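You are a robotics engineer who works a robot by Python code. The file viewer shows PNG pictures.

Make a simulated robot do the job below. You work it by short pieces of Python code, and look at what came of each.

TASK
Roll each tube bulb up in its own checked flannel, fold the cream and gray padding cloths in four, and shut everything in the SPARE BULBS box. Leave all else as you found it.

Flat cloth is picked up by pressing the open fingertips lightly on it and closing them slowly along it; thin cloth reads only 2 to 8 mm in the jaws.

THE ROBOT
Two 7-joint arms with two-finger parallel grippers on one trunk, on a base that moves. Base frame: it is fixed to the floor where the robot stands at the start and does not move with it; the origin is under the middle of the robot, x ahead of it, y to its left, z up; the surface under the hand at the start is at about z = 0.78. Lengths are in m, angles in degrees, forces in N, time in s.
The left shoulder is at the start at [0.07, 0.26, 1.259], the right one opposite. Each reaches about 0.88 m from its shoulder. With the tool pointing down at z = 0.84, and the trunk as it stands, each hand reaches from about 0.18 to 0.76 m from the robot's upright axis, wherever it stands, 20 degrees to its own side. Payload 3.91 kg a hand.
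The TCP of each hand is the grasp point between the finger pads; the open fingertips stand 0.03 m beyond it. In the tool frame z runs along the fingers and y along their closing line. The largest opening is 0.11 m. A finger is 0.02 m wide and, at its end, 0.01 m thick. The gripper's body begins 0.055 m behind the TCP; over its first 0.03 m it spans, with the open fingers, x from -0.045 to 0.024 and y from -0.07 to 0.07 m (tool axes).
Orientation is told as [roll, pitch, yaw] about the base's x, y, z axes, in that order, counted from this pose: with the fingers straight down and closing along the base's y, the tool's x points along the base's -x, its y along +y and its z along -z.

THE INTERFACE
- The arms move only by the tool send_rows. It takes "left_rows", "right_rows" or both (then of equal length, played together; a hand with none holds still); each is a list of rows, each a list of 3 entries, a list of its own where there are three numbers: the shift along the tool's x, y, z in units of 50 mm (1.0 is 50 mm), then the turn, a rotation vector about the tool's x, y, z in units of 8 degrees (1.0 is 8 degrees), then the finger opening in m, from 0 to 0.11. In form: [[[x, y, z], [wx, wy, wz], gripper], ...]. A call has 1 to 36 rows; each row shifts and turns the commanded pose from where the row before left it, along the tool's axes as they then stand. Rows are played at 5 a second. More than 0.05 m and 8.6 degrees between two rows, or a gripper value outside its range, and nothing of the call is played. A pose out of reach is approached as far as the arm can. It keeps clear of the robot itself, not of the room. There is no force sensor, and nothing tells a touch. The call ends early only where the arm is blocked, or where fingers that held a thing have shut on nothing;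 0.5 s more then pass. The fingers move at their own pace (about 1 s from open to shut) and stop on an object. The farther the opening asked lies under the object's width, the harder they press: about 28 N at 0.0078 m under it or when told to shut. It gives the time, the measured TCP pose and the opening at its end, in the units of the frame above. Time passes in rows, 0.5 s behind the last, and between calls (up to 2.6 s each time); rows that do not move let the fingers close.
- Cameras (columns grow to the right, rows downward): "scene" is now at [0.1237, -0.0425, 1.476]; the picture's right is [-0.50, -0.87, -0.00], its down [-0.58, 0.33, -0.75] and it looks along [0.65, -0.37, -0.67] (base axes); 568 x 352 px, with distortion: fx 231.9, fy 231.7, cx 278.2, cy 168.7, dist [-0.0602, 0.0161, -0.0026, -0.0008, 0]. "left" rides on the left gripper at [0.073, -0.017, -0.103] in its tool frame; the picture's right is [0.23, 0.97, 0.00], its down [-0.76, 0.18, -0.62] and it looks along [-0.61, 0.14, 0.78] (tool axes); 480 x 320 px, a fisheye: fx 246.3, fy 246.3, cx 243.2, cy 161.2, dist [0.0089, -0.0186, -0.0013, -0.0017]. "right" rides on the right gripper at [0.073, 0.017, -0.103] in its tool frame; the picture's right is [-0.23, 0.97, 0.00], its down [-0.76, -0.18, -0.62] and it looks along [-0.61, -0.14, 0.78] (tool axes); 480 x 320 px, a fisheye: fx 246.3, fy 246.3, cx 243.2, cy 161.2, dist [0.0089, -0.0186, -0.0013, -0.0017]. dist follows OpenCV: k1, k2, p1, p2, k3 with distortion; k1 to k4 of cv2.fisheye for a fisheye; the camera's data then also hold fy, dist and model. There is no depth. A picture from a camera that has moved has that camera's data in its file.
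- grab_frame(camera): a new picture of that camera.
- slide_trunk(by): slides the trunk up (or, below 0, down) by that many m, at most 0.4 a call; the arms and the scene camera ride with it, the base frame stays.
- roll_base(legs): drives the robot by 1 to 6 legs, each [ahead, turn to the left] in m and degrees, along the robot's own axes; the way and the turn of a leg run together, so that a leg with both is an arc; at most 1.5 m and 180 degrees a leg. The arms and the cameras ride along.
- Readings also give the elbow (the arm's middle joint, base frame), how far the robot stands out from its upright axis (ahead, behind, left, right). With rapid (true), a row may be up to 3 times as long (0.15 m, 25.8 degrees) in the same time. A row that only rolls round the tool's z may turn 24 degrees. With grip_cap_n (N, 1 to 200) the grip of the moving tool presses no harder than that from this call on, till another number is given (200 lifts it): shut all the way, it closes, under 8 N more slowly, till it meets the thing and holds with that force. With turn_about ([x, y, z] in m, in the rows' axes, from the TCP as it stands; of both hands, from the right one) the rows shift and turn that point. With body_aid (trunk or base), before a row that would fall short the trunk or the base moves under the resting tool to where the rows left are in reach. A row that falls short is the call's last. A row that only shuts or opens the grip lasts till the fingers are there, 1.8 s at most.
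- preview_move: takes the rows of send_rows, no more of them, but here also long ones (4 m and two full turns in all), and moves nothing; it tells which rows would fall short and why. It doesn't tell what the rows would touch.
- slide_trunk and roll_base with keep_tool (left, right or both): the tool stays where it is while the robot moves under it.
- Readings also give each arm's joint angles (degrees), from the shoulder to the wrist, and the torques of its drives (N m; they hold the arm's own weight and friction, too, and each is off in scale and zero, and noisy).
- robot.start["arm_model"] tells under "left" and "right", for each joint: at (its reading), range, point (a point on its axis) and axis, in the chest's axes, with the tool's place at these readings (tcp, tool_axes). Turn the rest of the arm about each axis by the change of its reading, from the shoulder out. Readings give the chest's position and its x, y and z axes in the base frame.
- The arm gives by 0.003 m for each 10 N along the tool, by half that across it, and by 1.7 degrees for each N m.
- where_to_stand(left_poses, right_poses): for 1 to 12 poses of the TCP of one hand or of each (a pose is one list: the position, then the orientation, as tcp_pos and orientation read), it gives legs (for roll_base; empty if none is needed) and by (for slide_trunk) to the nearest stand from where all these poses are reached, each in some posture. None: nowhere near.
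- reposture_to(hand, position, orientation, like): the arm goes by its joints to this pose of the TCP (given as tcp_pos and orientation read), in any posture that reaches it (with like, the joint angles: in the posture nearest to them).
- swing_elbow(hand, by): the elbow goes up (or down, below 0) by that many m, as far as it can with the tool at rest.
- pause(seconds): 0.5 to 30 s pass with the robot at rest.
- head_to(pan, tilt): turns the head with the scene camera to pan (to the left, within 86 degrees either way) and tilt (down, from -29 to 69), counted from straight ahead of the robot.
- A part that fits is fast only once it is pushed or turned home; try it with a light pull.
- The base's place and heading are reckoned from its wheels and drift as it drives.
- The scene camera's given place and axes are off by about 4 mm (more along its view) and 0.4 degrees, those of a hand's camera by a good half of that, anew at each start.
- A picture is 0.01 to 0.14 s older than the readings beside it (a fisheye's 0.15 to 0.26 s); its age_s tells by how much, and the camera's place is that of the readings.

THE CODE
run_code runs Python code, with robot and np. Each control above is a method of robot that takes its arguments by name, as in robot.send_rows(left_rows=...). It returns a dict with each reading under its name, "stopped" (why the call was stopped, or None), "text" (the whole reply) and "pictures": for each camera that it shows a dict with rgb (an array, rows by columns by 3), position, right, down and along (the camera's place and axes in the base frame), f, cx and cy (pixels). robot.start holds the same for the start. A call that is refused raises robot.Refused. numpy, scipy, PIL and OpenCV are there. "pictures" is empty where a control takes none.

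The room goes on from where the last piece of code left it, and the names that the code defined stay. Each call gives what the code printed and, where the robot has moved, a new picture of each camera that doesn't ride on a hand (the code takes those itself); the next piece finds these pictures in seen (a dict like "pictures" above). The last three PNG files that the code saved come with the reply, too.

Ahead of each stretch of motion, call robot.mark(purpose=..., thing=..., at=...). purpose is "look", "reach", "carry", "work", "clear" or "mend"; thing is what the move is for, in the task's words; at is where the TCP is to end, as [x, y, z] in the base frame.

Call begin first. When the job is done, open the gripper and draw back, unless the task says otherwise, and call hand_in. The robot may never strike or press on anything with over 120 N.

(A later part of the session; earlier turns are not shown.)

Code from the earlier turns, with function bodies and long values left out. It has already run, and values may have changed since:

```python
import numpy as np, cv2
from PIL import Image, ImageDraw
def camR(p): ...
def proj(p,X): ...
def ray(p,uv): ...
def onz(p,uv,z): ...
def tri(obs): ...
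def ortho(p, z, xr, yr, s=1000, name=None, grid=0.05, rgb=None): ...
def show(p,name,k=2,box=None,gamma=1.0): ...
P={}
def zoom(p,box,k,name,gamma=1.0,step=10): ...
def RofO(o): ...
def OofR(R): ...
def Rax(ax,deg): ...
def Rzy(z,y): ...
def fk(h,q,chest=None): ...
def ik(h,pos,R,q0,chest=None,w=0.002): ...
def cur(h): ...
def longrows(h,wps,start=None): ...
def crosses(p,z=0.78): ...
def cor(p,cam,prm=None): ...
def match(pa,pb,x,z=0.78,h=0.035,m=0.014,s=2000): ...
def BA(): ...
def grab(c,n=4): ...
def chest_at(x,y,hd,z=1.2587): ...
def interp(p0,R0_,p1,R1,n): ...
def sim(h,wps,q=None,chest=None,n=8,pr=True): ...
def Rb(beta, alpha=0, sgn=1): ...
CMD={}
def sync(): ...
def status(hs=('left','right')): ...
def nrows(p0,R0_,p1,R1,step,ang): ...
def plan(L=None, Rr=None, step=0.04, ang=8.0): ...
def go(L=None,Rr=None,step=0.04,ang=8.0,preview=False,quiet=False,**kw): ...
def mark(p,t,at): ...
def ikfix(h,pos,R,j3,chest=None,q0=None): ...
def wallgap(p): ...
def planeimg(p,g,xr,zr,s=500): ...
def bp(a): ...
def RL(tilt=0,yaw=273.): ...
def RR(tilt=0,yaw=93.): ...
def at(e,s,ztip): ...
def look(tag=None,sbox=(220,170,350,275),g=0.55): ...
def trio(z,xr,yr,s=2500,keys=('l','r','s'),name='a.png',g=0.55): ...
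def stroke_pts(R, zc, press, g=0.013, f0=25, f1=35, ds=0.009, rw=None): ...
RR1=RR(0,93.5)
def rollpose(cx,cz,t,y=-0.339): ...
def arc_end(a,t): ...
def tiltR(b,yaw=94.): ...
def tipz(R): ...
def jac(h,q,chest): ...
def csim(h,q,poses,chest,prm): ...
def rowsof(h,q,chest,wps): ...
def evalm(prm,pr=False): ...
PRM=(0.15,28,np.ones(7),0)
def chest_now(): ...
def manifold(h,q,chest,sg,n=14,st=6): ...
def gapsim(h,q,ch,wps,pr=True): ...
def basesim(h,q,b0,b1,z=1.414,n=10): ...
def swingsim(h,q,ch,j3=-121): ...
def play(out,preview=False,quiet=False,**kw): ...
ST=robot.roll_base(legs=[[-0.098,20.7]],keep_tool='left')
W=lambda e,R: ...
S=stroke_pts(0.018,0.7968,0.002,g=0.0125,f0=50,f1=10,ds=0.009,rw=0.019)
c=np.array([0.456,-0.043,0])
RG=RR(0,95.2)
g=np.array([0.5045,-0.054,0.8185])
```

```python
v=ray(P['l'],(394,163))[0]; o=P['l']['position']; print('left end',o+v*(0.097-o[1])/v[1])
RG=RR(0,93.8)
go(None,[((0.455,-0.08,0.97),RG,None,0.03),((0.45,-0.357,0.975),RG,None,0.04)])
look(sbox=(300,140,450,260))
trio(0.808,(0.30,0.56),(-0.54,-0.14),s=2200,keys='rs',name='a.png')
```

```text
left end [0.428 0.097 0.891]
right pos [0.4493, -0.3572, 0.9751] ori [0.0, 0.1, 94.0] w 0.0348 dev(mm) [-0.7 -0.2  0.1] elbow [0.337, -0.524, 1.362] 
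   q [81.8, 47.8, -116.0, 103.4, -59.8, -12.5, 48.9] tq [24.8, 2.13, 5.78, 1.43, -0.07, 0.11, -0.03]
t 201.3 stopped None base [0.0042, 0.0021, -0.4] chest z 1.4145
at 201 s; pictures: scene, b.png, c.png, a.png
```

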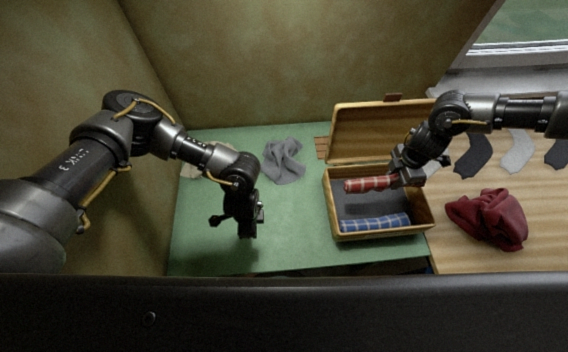

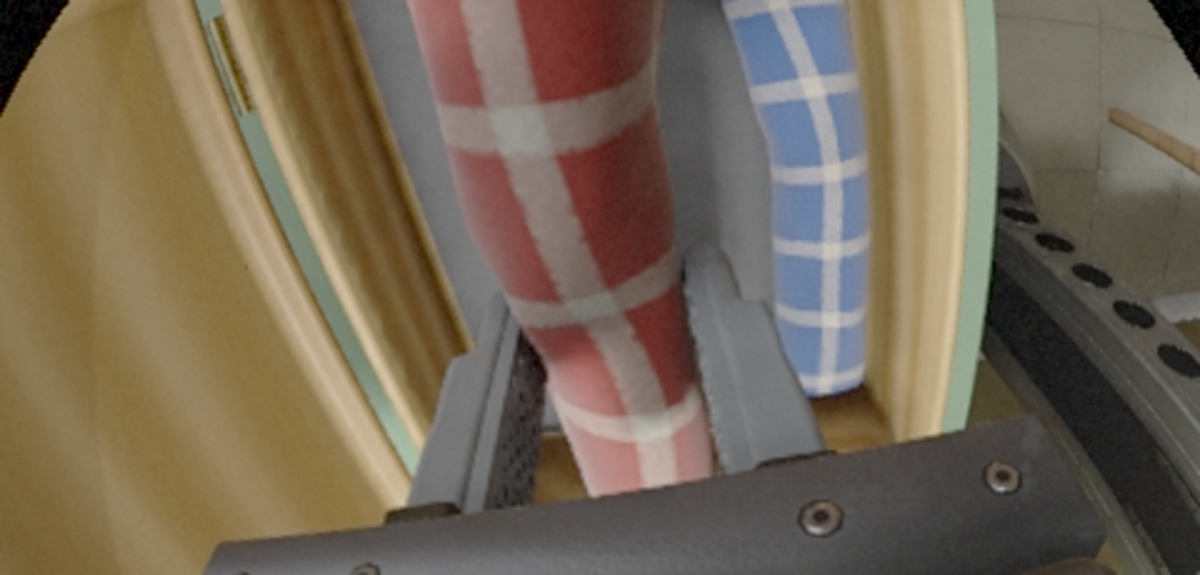

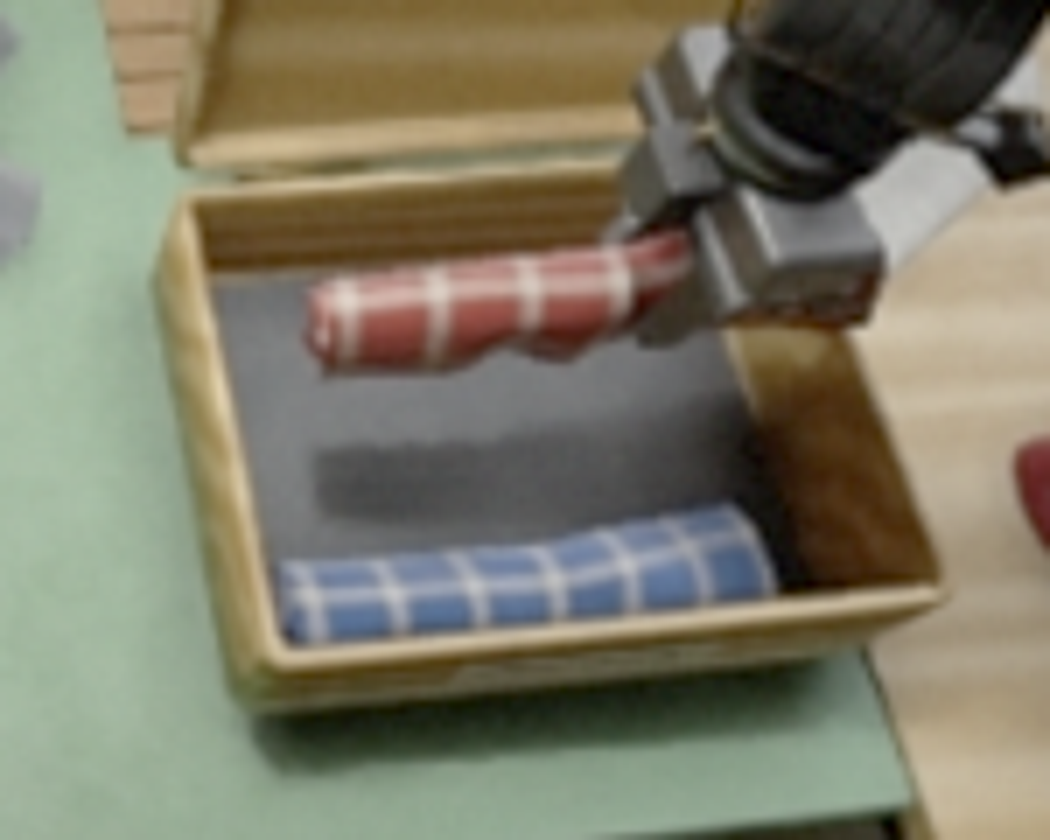

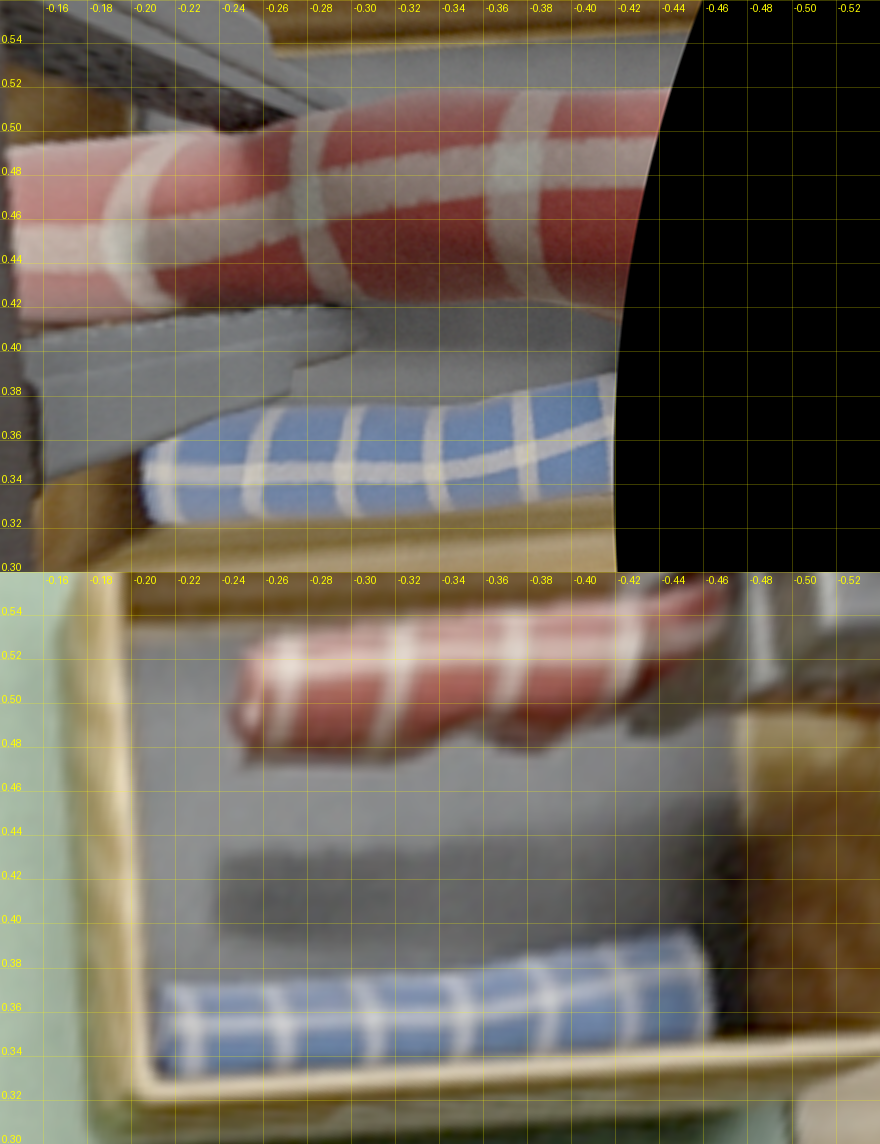

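```python
def rollpose(cx,cz,t,y=-0.358):
    R=RR(t,94.3); return (np.array([cx,y,cz])-0.0197*R[:,2],R,None)
go(None,[rollpose(0.444,0.875,0)+(0.035,),rollpose(0.44,0.838,0)+(0.02,),rollpose(0.428,0.824,2)+(0.01,),rollpose(0.417,0.814,3)+(0.01,),rollpose(0.409,0.8085,3)+(0.006,)])
p0,Rr_=CMD['right']
mark('clear','red roll with the orange bulb',(0.42,-0.33,0.95))
go(None,[(p0+[0.0055,0,0.0005],None,0.049,2),(p0+[0.0065,0,0.002],None,0.049,1),(p0+[0.008,0,0.035],None,0.049,0.018),((0.42,-0.33,0.96),RR(0,93.8),0.04,0.04)],quiet=True)
look(sbox=(300,140,450,260))
P['s']=grab('scene',10)
ortho(P['s'],0.79,(0.48,0.84),(-0.16,0.42),s=2200,name='a.png',grid=0.02)
```

```text
right pos [0.4093, -0.3586, 0.828] ori [2.9, -0.1, 94.5] w 0.0348 dev(mm) [-0.7 -0.7 -0.2] elbow [0.333, -0.49, 1.267] 
   q [63.6, 41.1, -118.9, 85.5, -44.3, -14.4, 38.2] tq [23.61, 4.1, 4.24, 2.13, -0.18, 0.1, -0.01]
t 203.8 stopped None base [0.0043, 0.0021, -0.4] chest z 1.4147
at 207 s; pictures: scene, b.png, c.png, a.png
```

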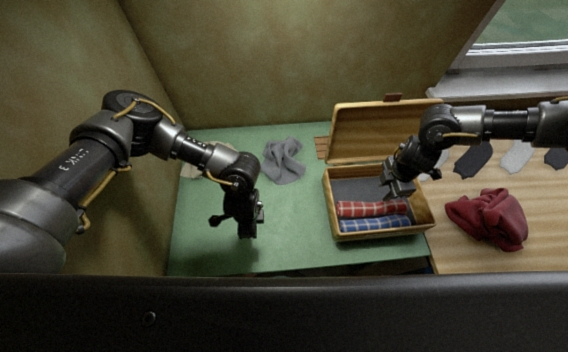

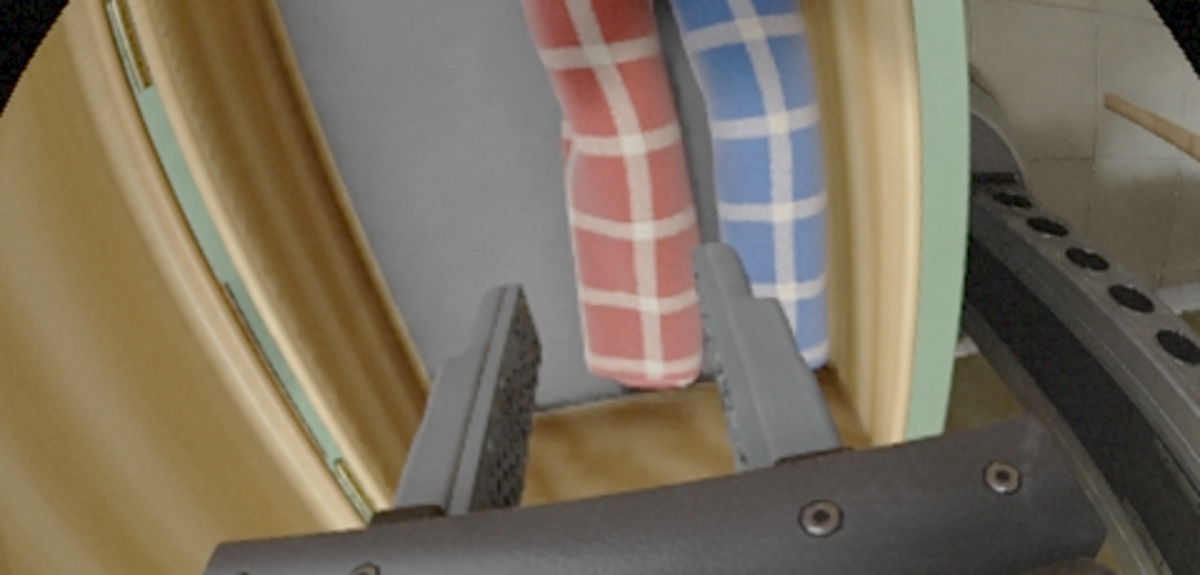

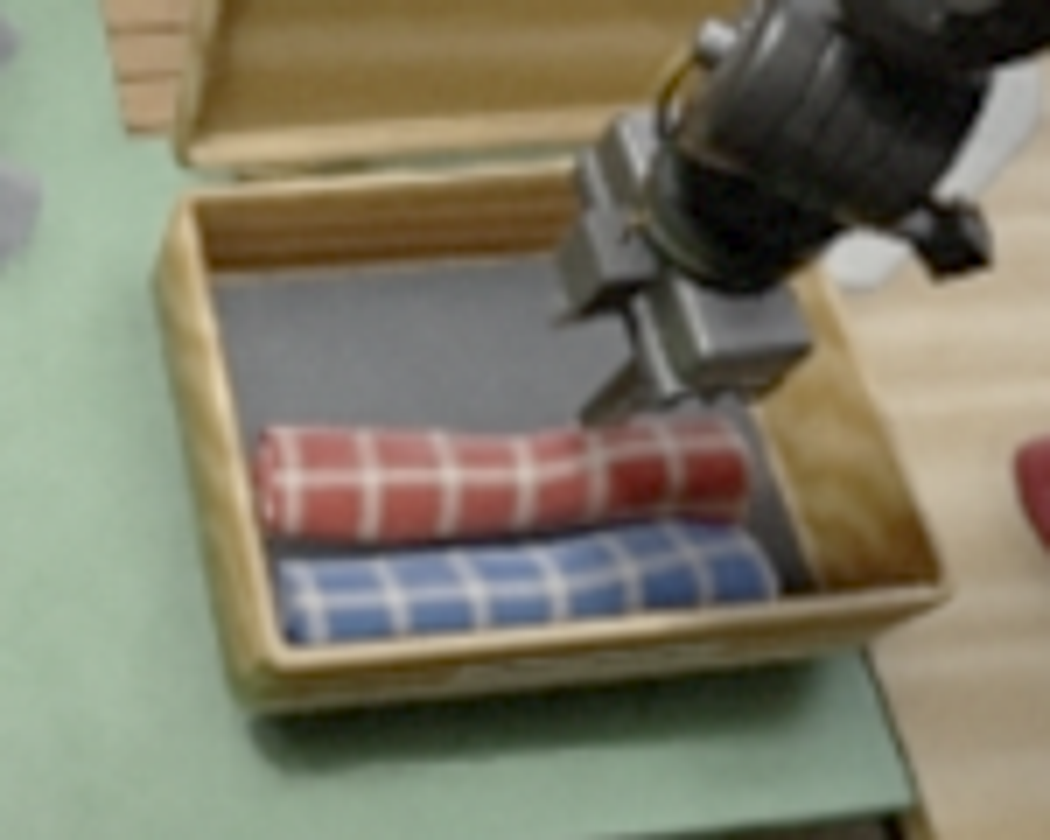

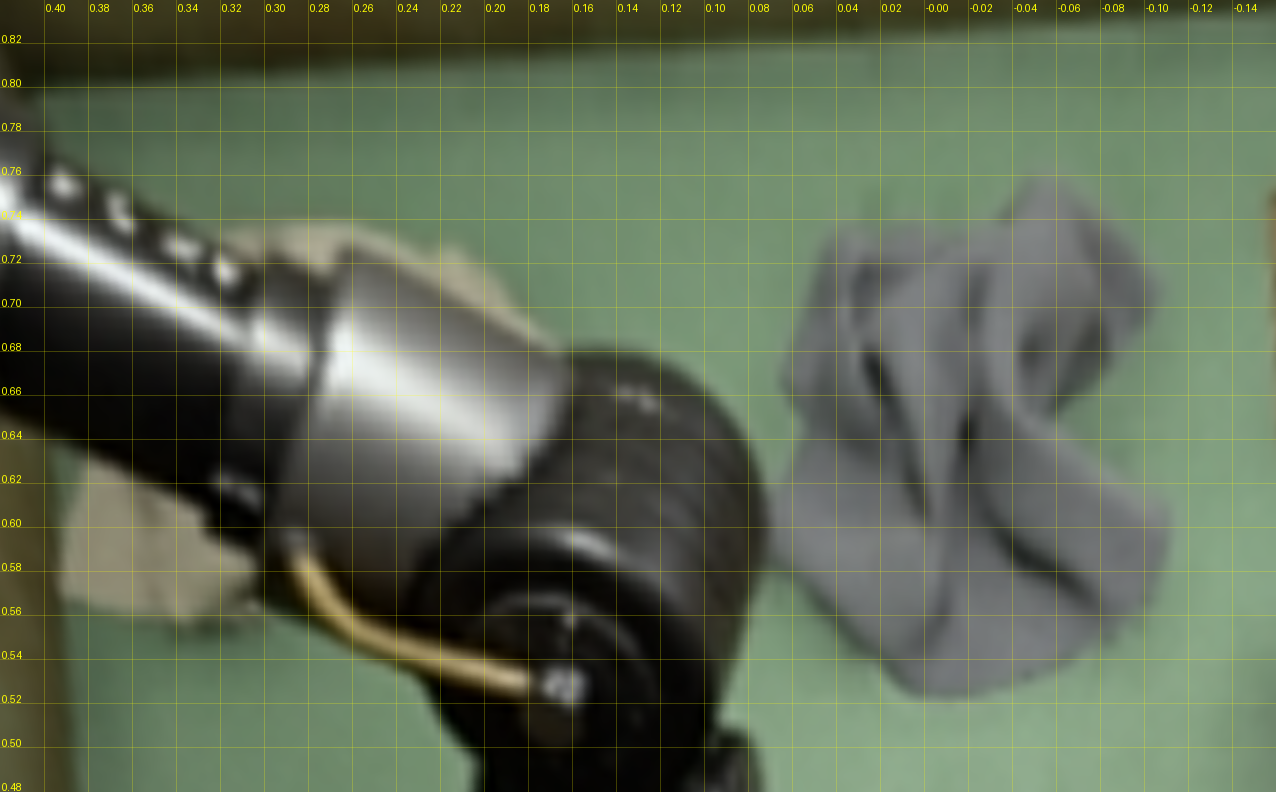

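```python
def enh(p,box,k,name=None,lo=1,hi=99.5,sharp=0.8):
    a=p['rgb'][box[1]:box[3],box[0]:box[2]].astype(np.float32)
    a=cv2.resize(a,None,fx=k,fy=k,interpolation=cv2.INTER_CUBIC)
    a=a+sharp*(a-cv2.GaussianBlur(a,(0,0),1.5*k))
    l,h=np.percentile(a,[lo,hi]); a=np.clip((a-l)/(h-l),0,1)**0.75; a=(a*255).astype(np.uint8)
    if name: Image.fromarray(a).save(name)
    return a
def strip(ims,name):
    H=max(i.shape[0] for i in ims); Image.fromarray(np.concatenate([np.pad(i,((0,H-i.shape[0]),(0,6),(0,0))) for i in ims],1)).save(name)
strip([enh(P['r14'],(0,110,150,240),5),enh(P['l14'],(355,90,480,235),5)],'a.png')
strip([enh(P['left0'],(180,75,280,175),6),enh(P['l1'],(165,110,295,210),6)],'b.png')
strip([enh(P['s1'],(282,130,352,195),9),enh(P['scene0'],(162,200,234,275),8)],'c.png')
```

```text
at 207 s; pictures: a.png, b.png, c.png
```

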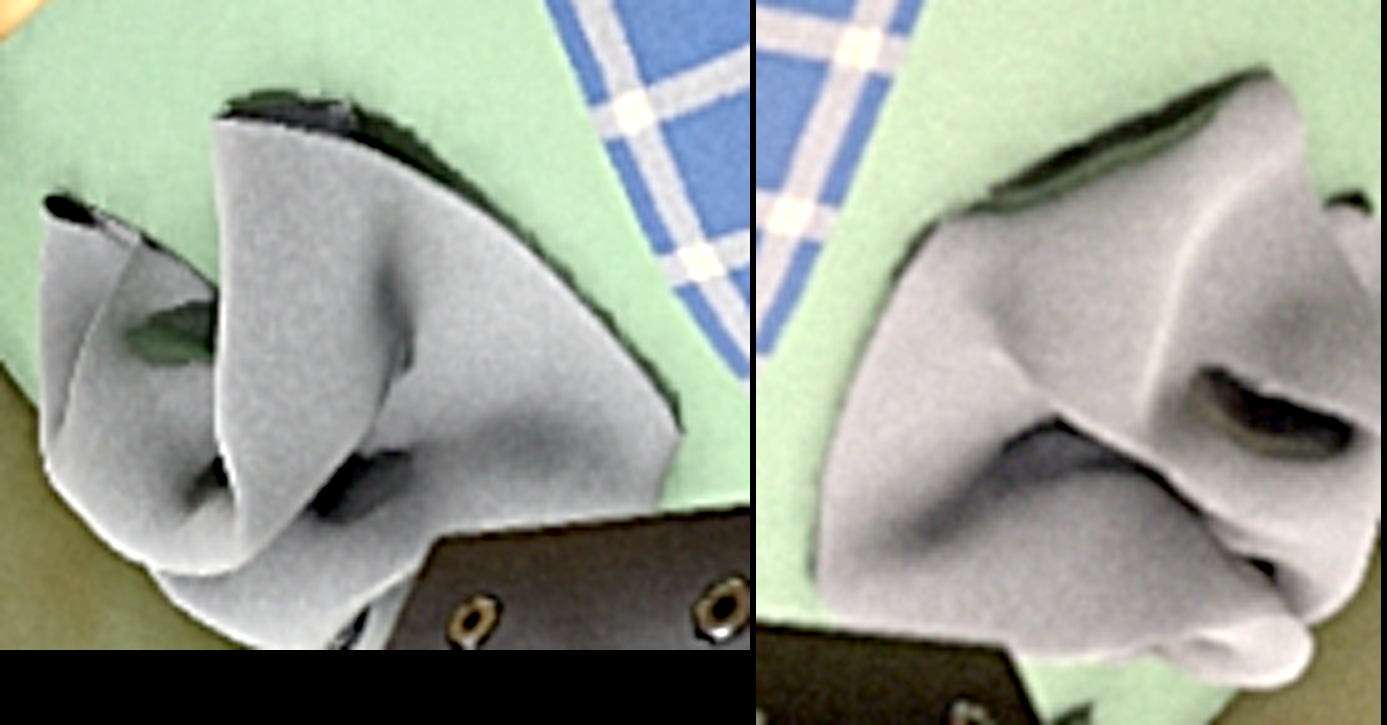

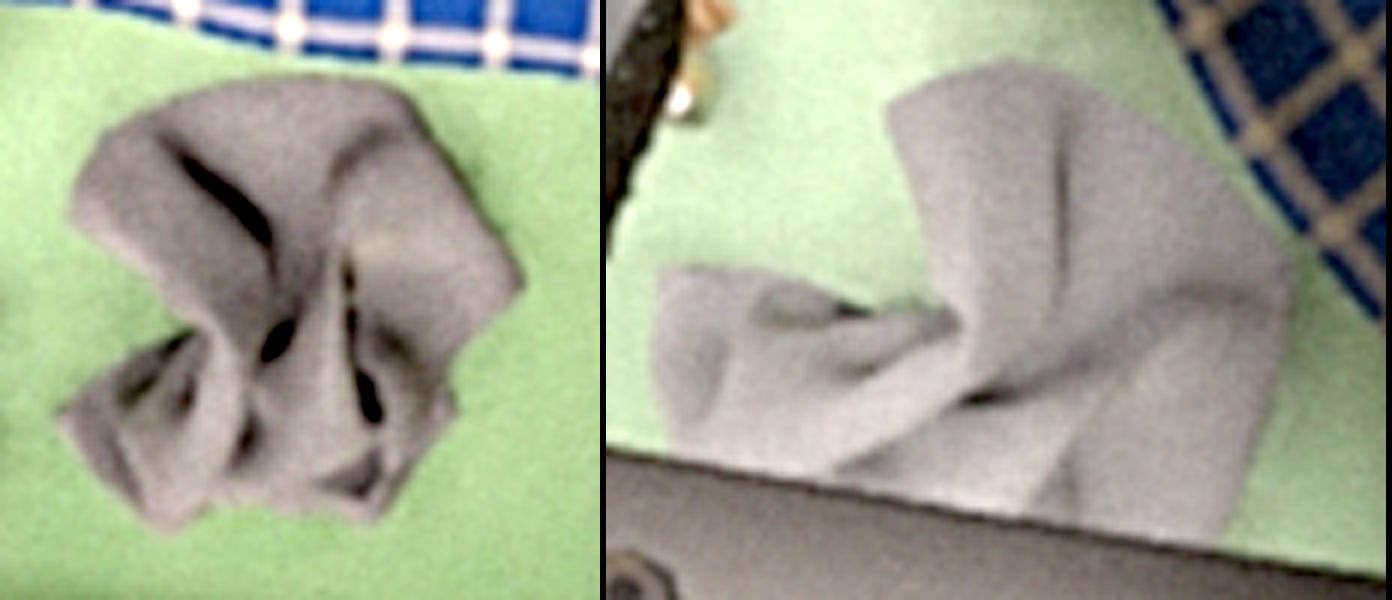

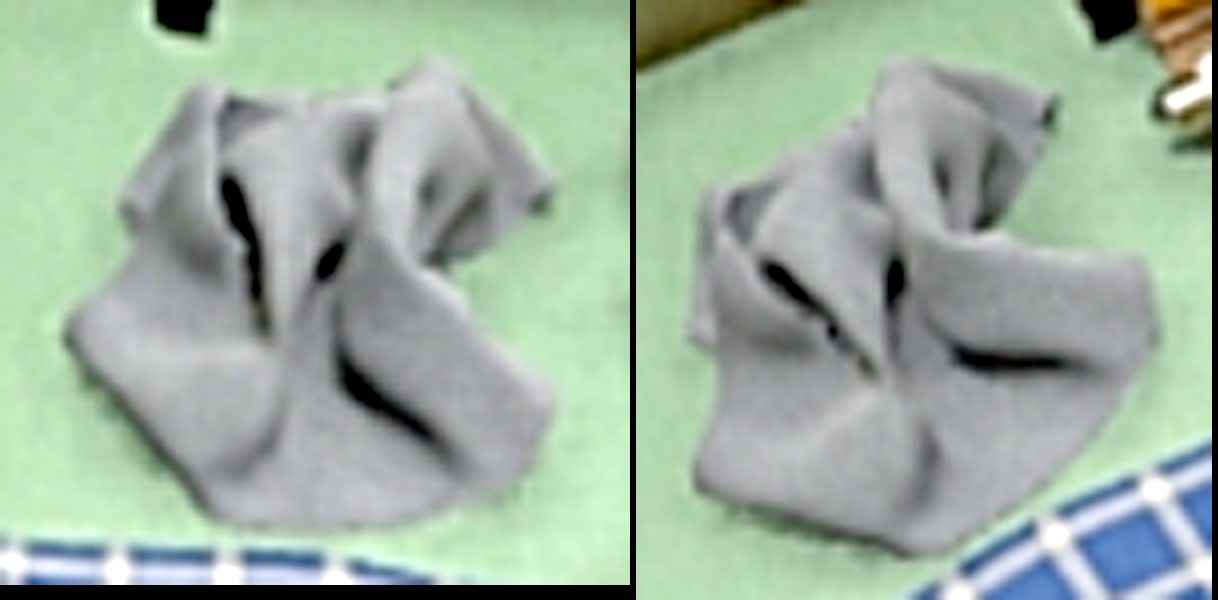

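```python
def trunksim(h,q,z0,z1,b=(0.004,0.002,-0.4)):
    T,A,_=fk(h,q,chest_at(*b,z0))
    for z in np.linspace(z0,z1,8)[1:]:
        c=chest_at(*b,z); q,tr=csim(h,q,[(T,A)],c,(0.08,)+PRM[1:])
    print('  trunk->',q.round(0),round(wallgap(tr[-1]),3)); return q,c
for z1 in [1.33,1.30]:
    q,c=trunksim('left',ST['left_joint angles'],1.414,z1)
    q=gapsim('left',q,c,[((0.55,-0.03,0.88),RL(0,287)),((0.552,-0.029,0.81),RL(0,287),0.02)])
    q=gapsim('left',q,c,[((0.55,-0.01,1.11),RL(0,274),0.03)])
    q=gapsim('left',q,c,[((0.28,-0.01,0.83),RL(0,274),0.03)])
    q=gapsim('left',q,c,[((0.27,0.11,0.81),RL(0,274),0.03)])
    q=gapsim('left',q,c,[((0.4,0.11,0.92),RL(0,274),0.03),((0.52,0.12,0.83),RL(0,274),0.03)])
    q,c=trunksim('right',ST['right_joint angles'],1.414,z1)
    q=gapsim('right',q,c,[((0.27,-0.125,0.9),RR(0,94),0.03),((0.27,-0.125,0.81),RR(0,94),0.03)])
ortho(P['r14'],0.785,(0.5,0.68),(-0.14,0.1),s=4000,name='a.png',grid=0.02)
ortho(P['l14'],0.785,(0.5,0.68),(-0.14,0.1),s=4000,name='b.png',grid=0.02)
```

```text
trunk-> [  83.    5. -123.  121.  -64.  -22.  115.] 0.123
  -> [  70.  -20. -127.   32.  -57.   13.   79.] elbow [0.394 0.108 1.191] gap min 0.129 end 0.277
  -> [ 109.   -6. -115.   77.  -68.   24.   88.] elbow [0.433 0.194 1.439] gap min 0.192 end 0.194
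  -> [  72.  -12. -126.  104.  -63.  -25.  120.] elbow [0.415 0.154 1.199] gap min 0.185 end 0.233
  -> [  68.    6. -129.  116.  -61.  -37.  113.] elbow [0.419 0.275 1.169] gap min 0.112 end 0.112
  -> [  78.    9. -123.   77.  -54.   -4.   74.] elbow [0.442 0.291 1.236] gap min 0.078 end 0.097
  trunk-> [  93.   48. -121.  119.  -64.  -11.   64.] 0.904
  -> [  68.    9. -129.  117.  -61.  -38.  101.] elbow [ 0.414 -0.296  1.169] gap min 0.655 end 0.682
  trunk-> [  88.    4. -122.  125.  -64.  -19.  119.] 0.128
  -> [  75.  -17. -125.   43.  -58.   11.   85.] elbow [0.413 0.127 1.191] gap min 0.132 end 0.260
  -> [ 113.   -6. -116.   78.  -66.   28.   89.] elbow [0.424 0.192 1.435] gap min 0.193 end 0.195
  -> [  77.  -14. -125.  109.  -63.  -22.  126.] elbow [0.423 0.145 1.2  ] gap min 0.184 end 0.242
  -> [  73.    4. -129.  121.  -63.  -35.  119.] elbow [0.432 0.262 1.168] gap min 0.126 end 0.126
  -> [  82.   10. -123.   82.  -55.   -3.   78.] elbow [0.448 0.297 1.232] gap min 0.079 end 0.093
  trunk-> [  98.   48. -121.  122.  -66.   -8.   66.] 0.906
  -> [  73.    7. -130.  123.  -62.  -36.  108.] elbow [ 0.427 -0.282  1.168] gap min 0.642 end 0.670
at 207 s; pictures: a.png, b.png
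```

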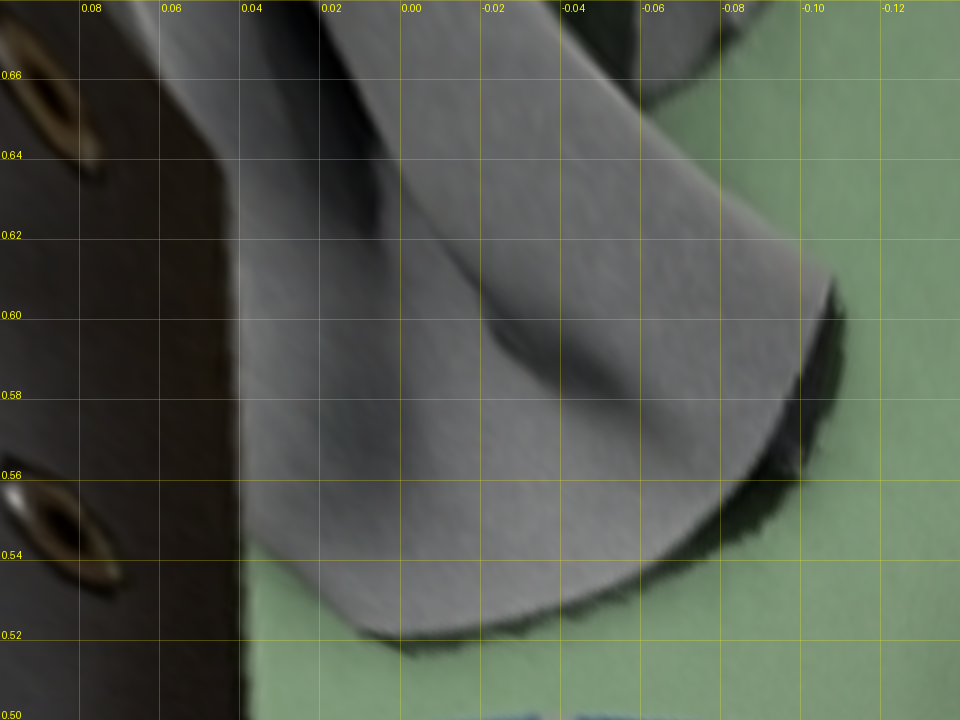

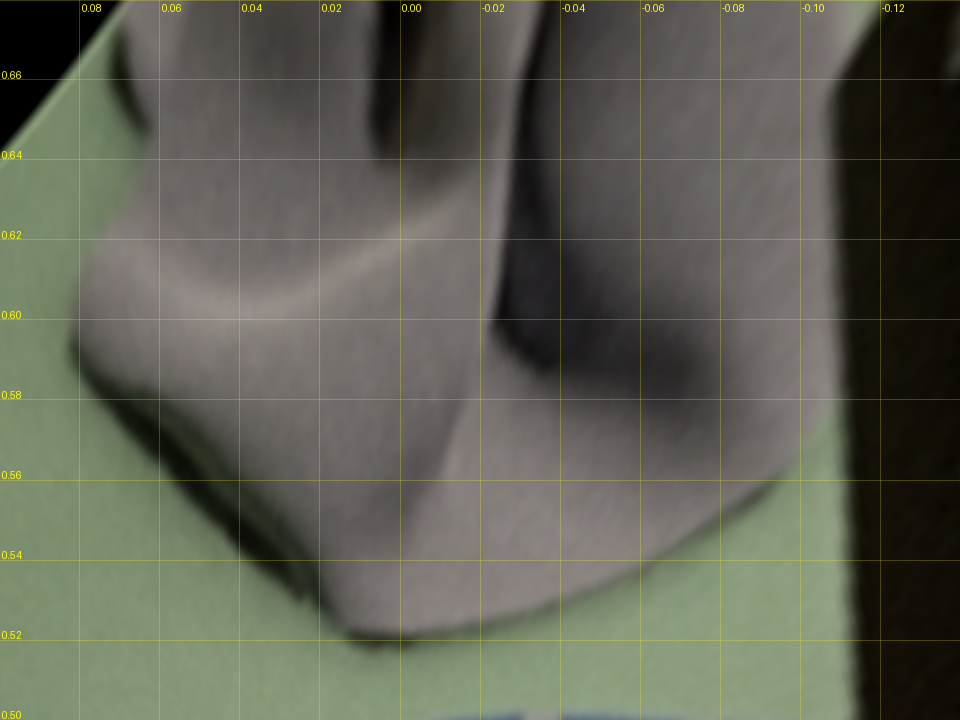

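```python
pg=np.array([0.548,-0.031,0.8095]); Rgr=RL(0,285)
mark('reach','gray padding cloth',pg)
ST=robot.slide_trunk(by=-0.10,keep_tool='both'); assert ST['stopped'] is None; sync(); status()
go([(pg+[-0.01,0.005,0.06],Rgr,0.03),(pg+[0,0,0.009],Rgr,0.03,0.025),(pg,Rgr,0.03,2)])
look(sbox=(230,120,340,220))
```

```text
left pos [0.3305, 0.0878, 0.9008] ori [-0.2, 0.0, -87.7] w 0.0403 dev(mm) [0. 0. 0.] elbow [0.446, 0.278, 1.241] 
   q [80.8, 7.3, -115.5, 122.5, -71.8, -21.7, 116.6] tq [17.7, -0.69, 6.4, 1.36, 0.07, -0.13, -0.04]
right pos [0.4195, -0.3299, 0.9601] ori [0.1, 0.0, 93.8] w 0.0398 dev(mm) [0. 0. 0.] elbow [0.335, -0.531, 1.309] 
   q [91.3, 49.5, -113.1, 120.0, -70.2, -10.0, 64.3] tq [22.61, 0.43, 5.4, 1.19, -0.06, 0.04, -0.05]
t 208.8 stopped None base [0.0043, 0.0021, -0.4] chest z 1.3152
left pos [0.5478, -0.0308, 0.8113] ori [0.4, 0.1, -74.9] w 0.0302 dev(mm) [-0.2  0.2  1.8] elbow [0.406, 0.121, 1.193] 
   q [72.8, -17.2, -124.8, 40.1, -58.1, 10.0, 81.0] tq [21.03, -3.44, 4.21, -1.26, 0.32, -0.04, 0.12]
t 211.5 stopped None base [0.0043, 0.0021, -0.4] chest z 1.314
gap now 0.265 (predicted end 0.266, min 0.120)
at 211 s; pictures: scene, a.png, b.png, c.png
```

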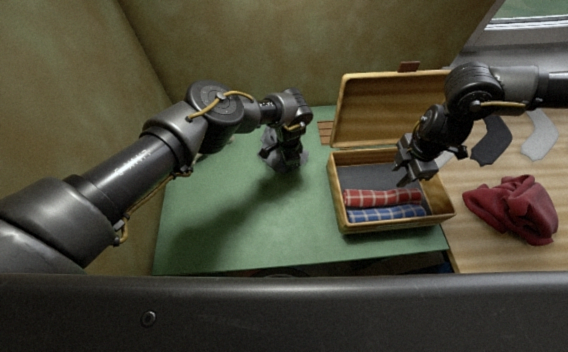

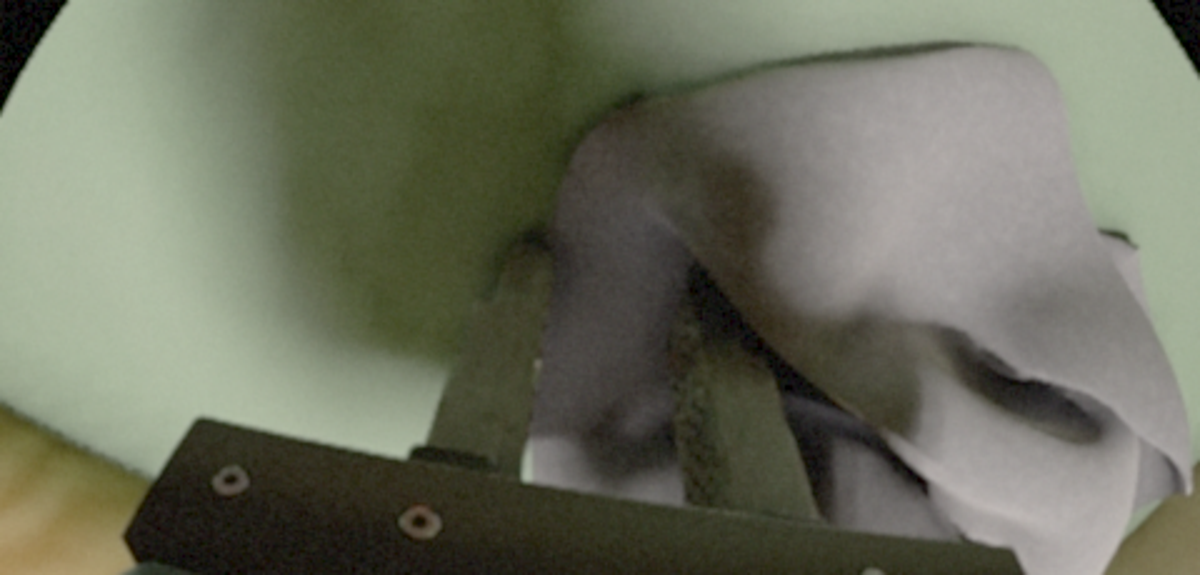

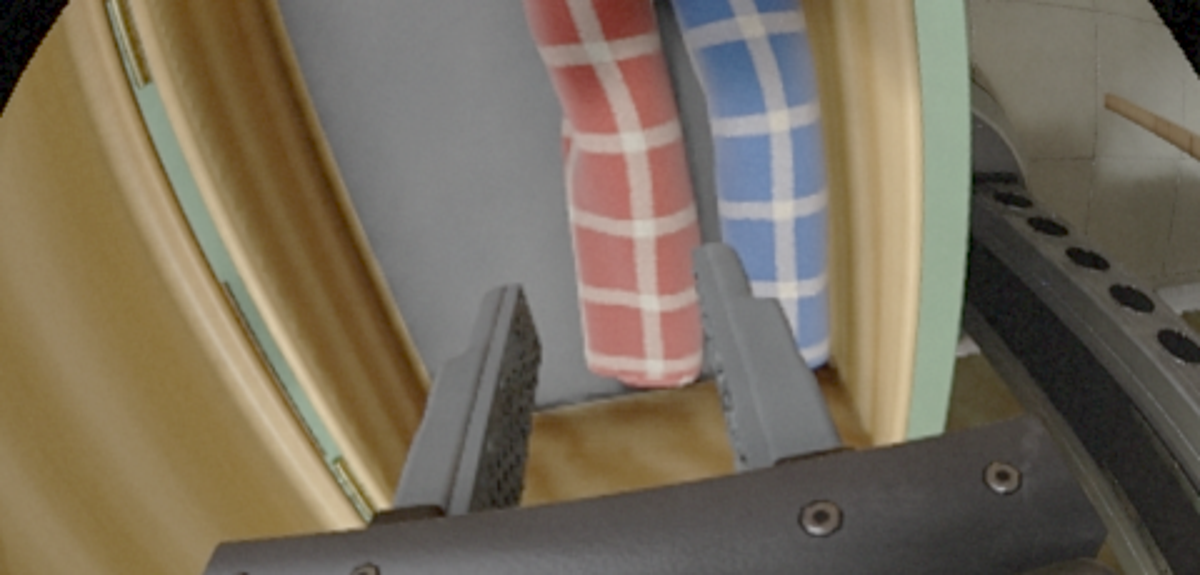

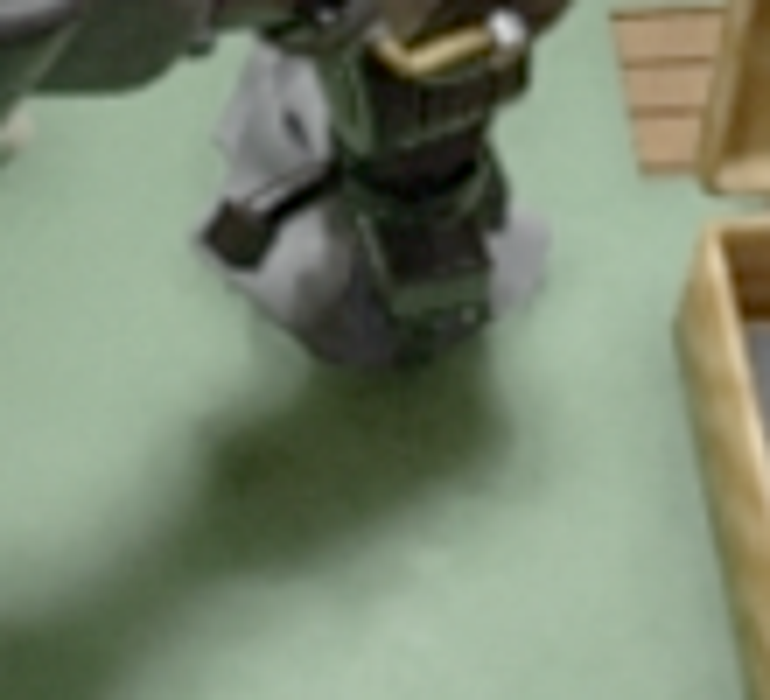

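```python
def closerows(h,g0=0.03):
    p=CMD[h][0]; gs=list(np.arange(g0-0.005,0.008,-0.005))+[0.0,0.0]
    return [(p-[0,0,0.0001*((k+1)%2)],None,float(g),1) for k,g in enumerate(gs)]
mark('work','gray padding cloth',(0.52,0.0,1.13))
go(closerows('left'),grip_cap_n=20)
assert ST['left_width']>0.0005
go([(pg+[-0.002,0.002,0.04],None,None,0.02),((0.53,0.0,1.13),RL(0,274),None,0.035)])
look(sbox=(200,40,380,220))
```

```text
left pos [0.5483, -0.0309, 0.8115] ori [0.4, -0.2, -74.9] w 0.0019 dev(mm) [0.3 0.1 2. ] elbow [0.407, 0.124, 1.193] 
   q [72.9, -16.8, -124.3, 40.8, -57.9, 9.5, 81.1] tq [20.08, -2.52, 3.9, -1.19, -0.2, 0.14, 0.05]
t 214.0 stopped None base [0.0043, 0.0021, -0.4] chest z 1.3139
gap now 0.262 (predicted end 0.266, min 0.266)
left pos [0.5288, 0.0004, 1.1308] ori [0.0, -0.1, -85.7] w 0.0019 dev(mm) [-1.2  0.4  0.8] elbow [0.427, 0.216, 1.447] 
   q [112.2, -1.9, -110.0, 84.6, -71.2, 24.0, 91.4] tq [22.6, 1.85, 6.69, -2.97, -0.17, 0.09, -0.03]
t 216.9 stopped None base [0.0042, 0.0021, -0.4] chest z 1.3141
gap now 0.171 (predicted end 0.176, min 0.174)
at 219 s; pictures: scene, a.png, b.png, c.png
```

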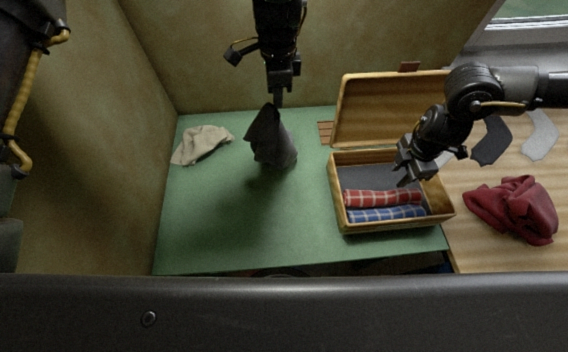

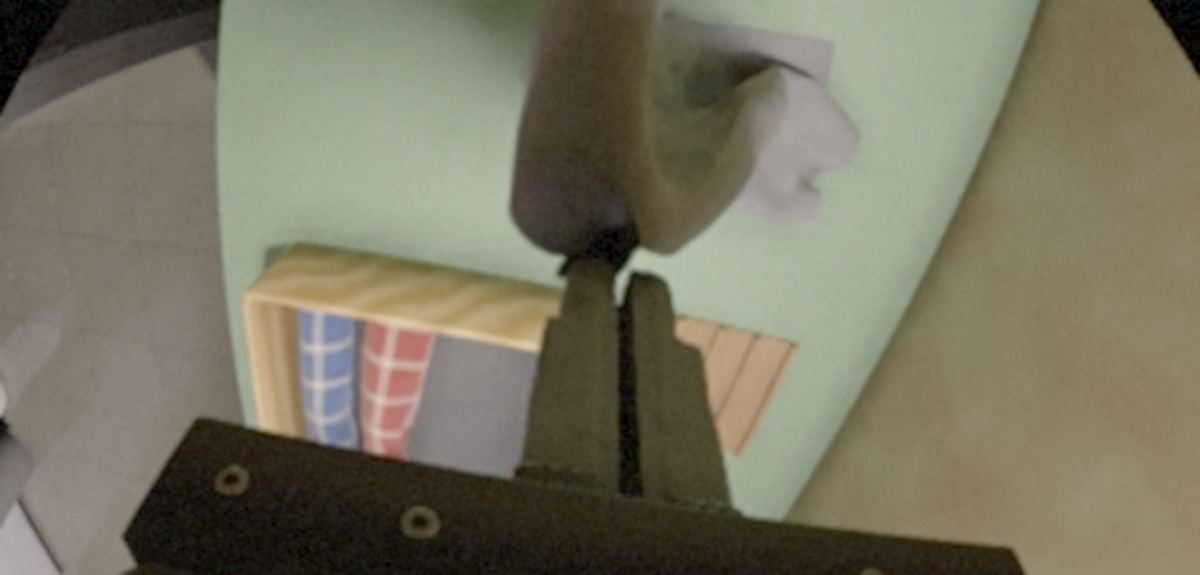

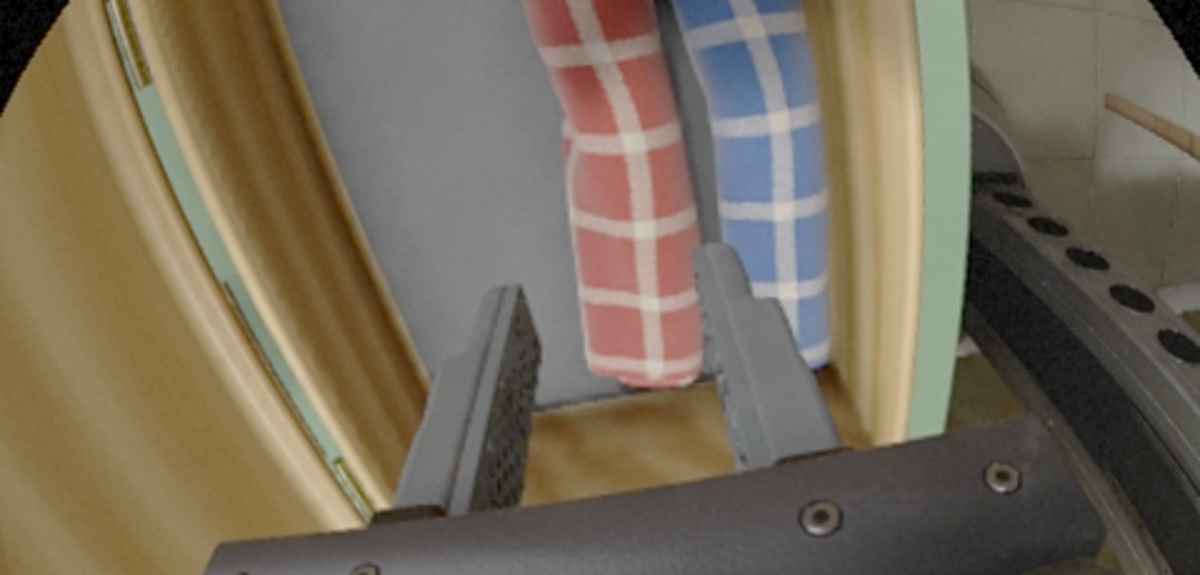

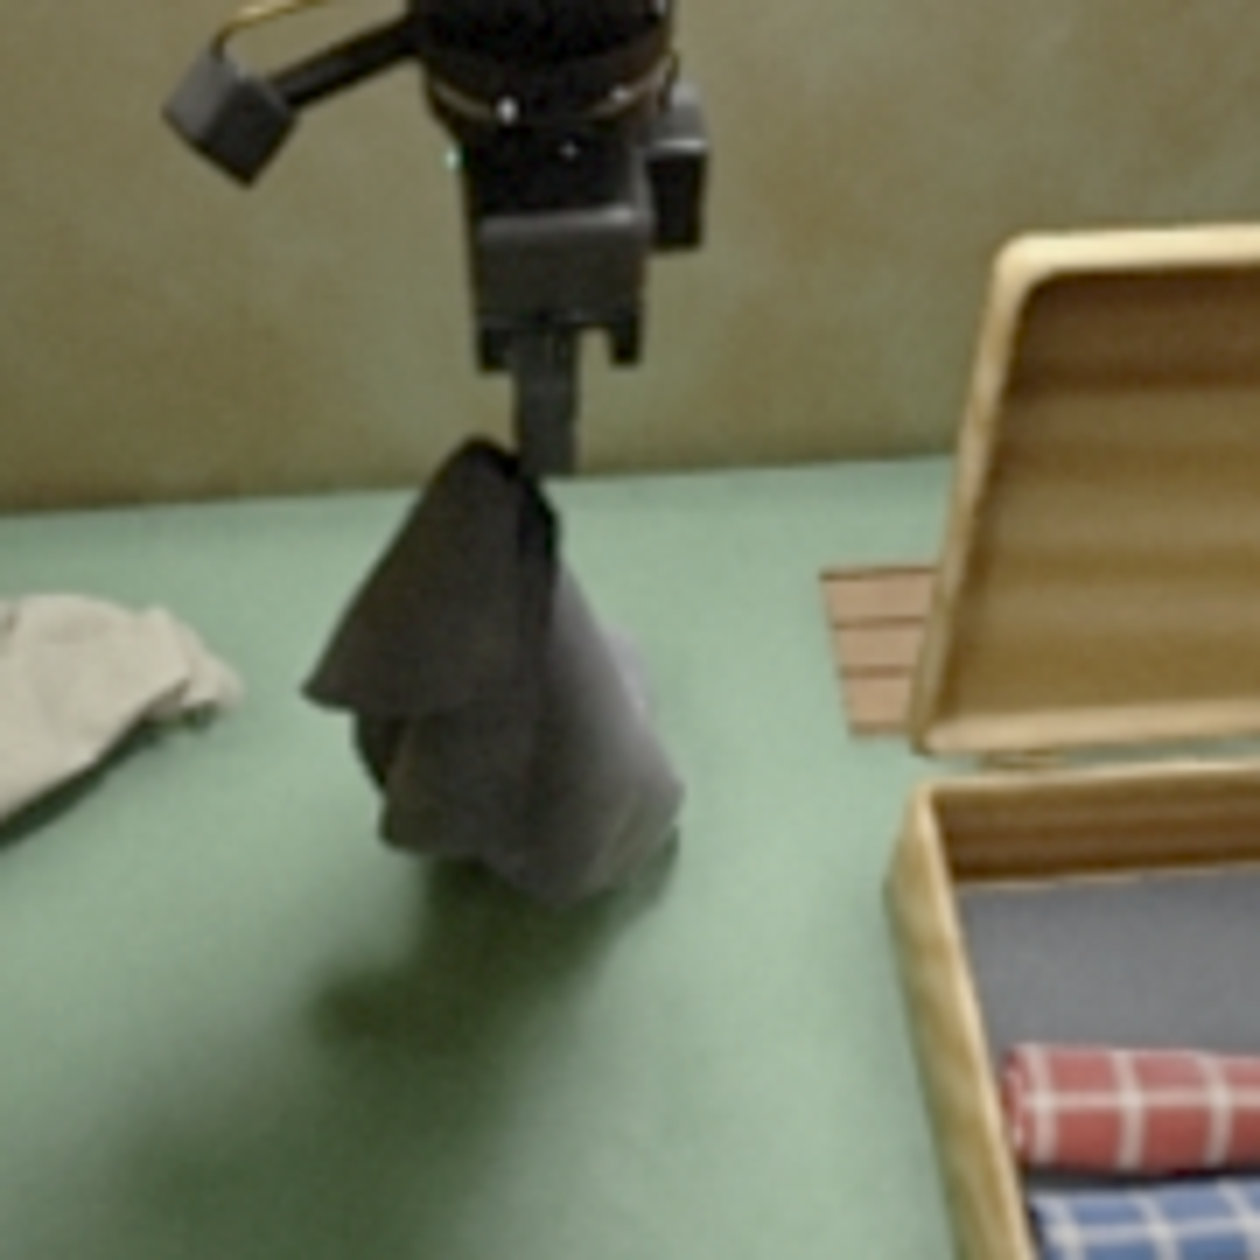

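```python
print(onz(P['l'],[(333,17),(268,5),(343,55),(326,87)],0.782))
go([((0.55,0.01,1.22),RL(-12,274),None,0.025)])
P['s']=grab('scene',12); P['l']=grab('left',8)
enh(P['s'],(210,20,350,200),6,'a.png',lo=0.5,hi=80); show(P['l'],'b.png',gamma=0.55)
```

```text
[[ 0.666  0.087  0.782]
 [ 0.55   0.063  0.782]
 [ 0.716  0.028  0.782]
 [ 0.713 -0.047  0.782]]
left pos [0.5486, 0.0105, 1.2205] ori [12.3, 0.1, -85.6] w 0.0019 dev(mm) [-1.4  0.5  0.5] elbow [0.392, 0.224, 1.519] 
   q [124.4, -0.8, -110.8, 88.9, -70.5, 22.5, 94.1] tq [21.3, 4.08, 6.94, -4.49, 0.04, -0.3, 0.03]
t 220.7 stopped None base [0.0042, 0.0021, -0.4] chest z 1.3149
gap now 0.161 (predicted end 0.167, min 0.164)
at 226 s; pictures: scene, a.png, b.png
```

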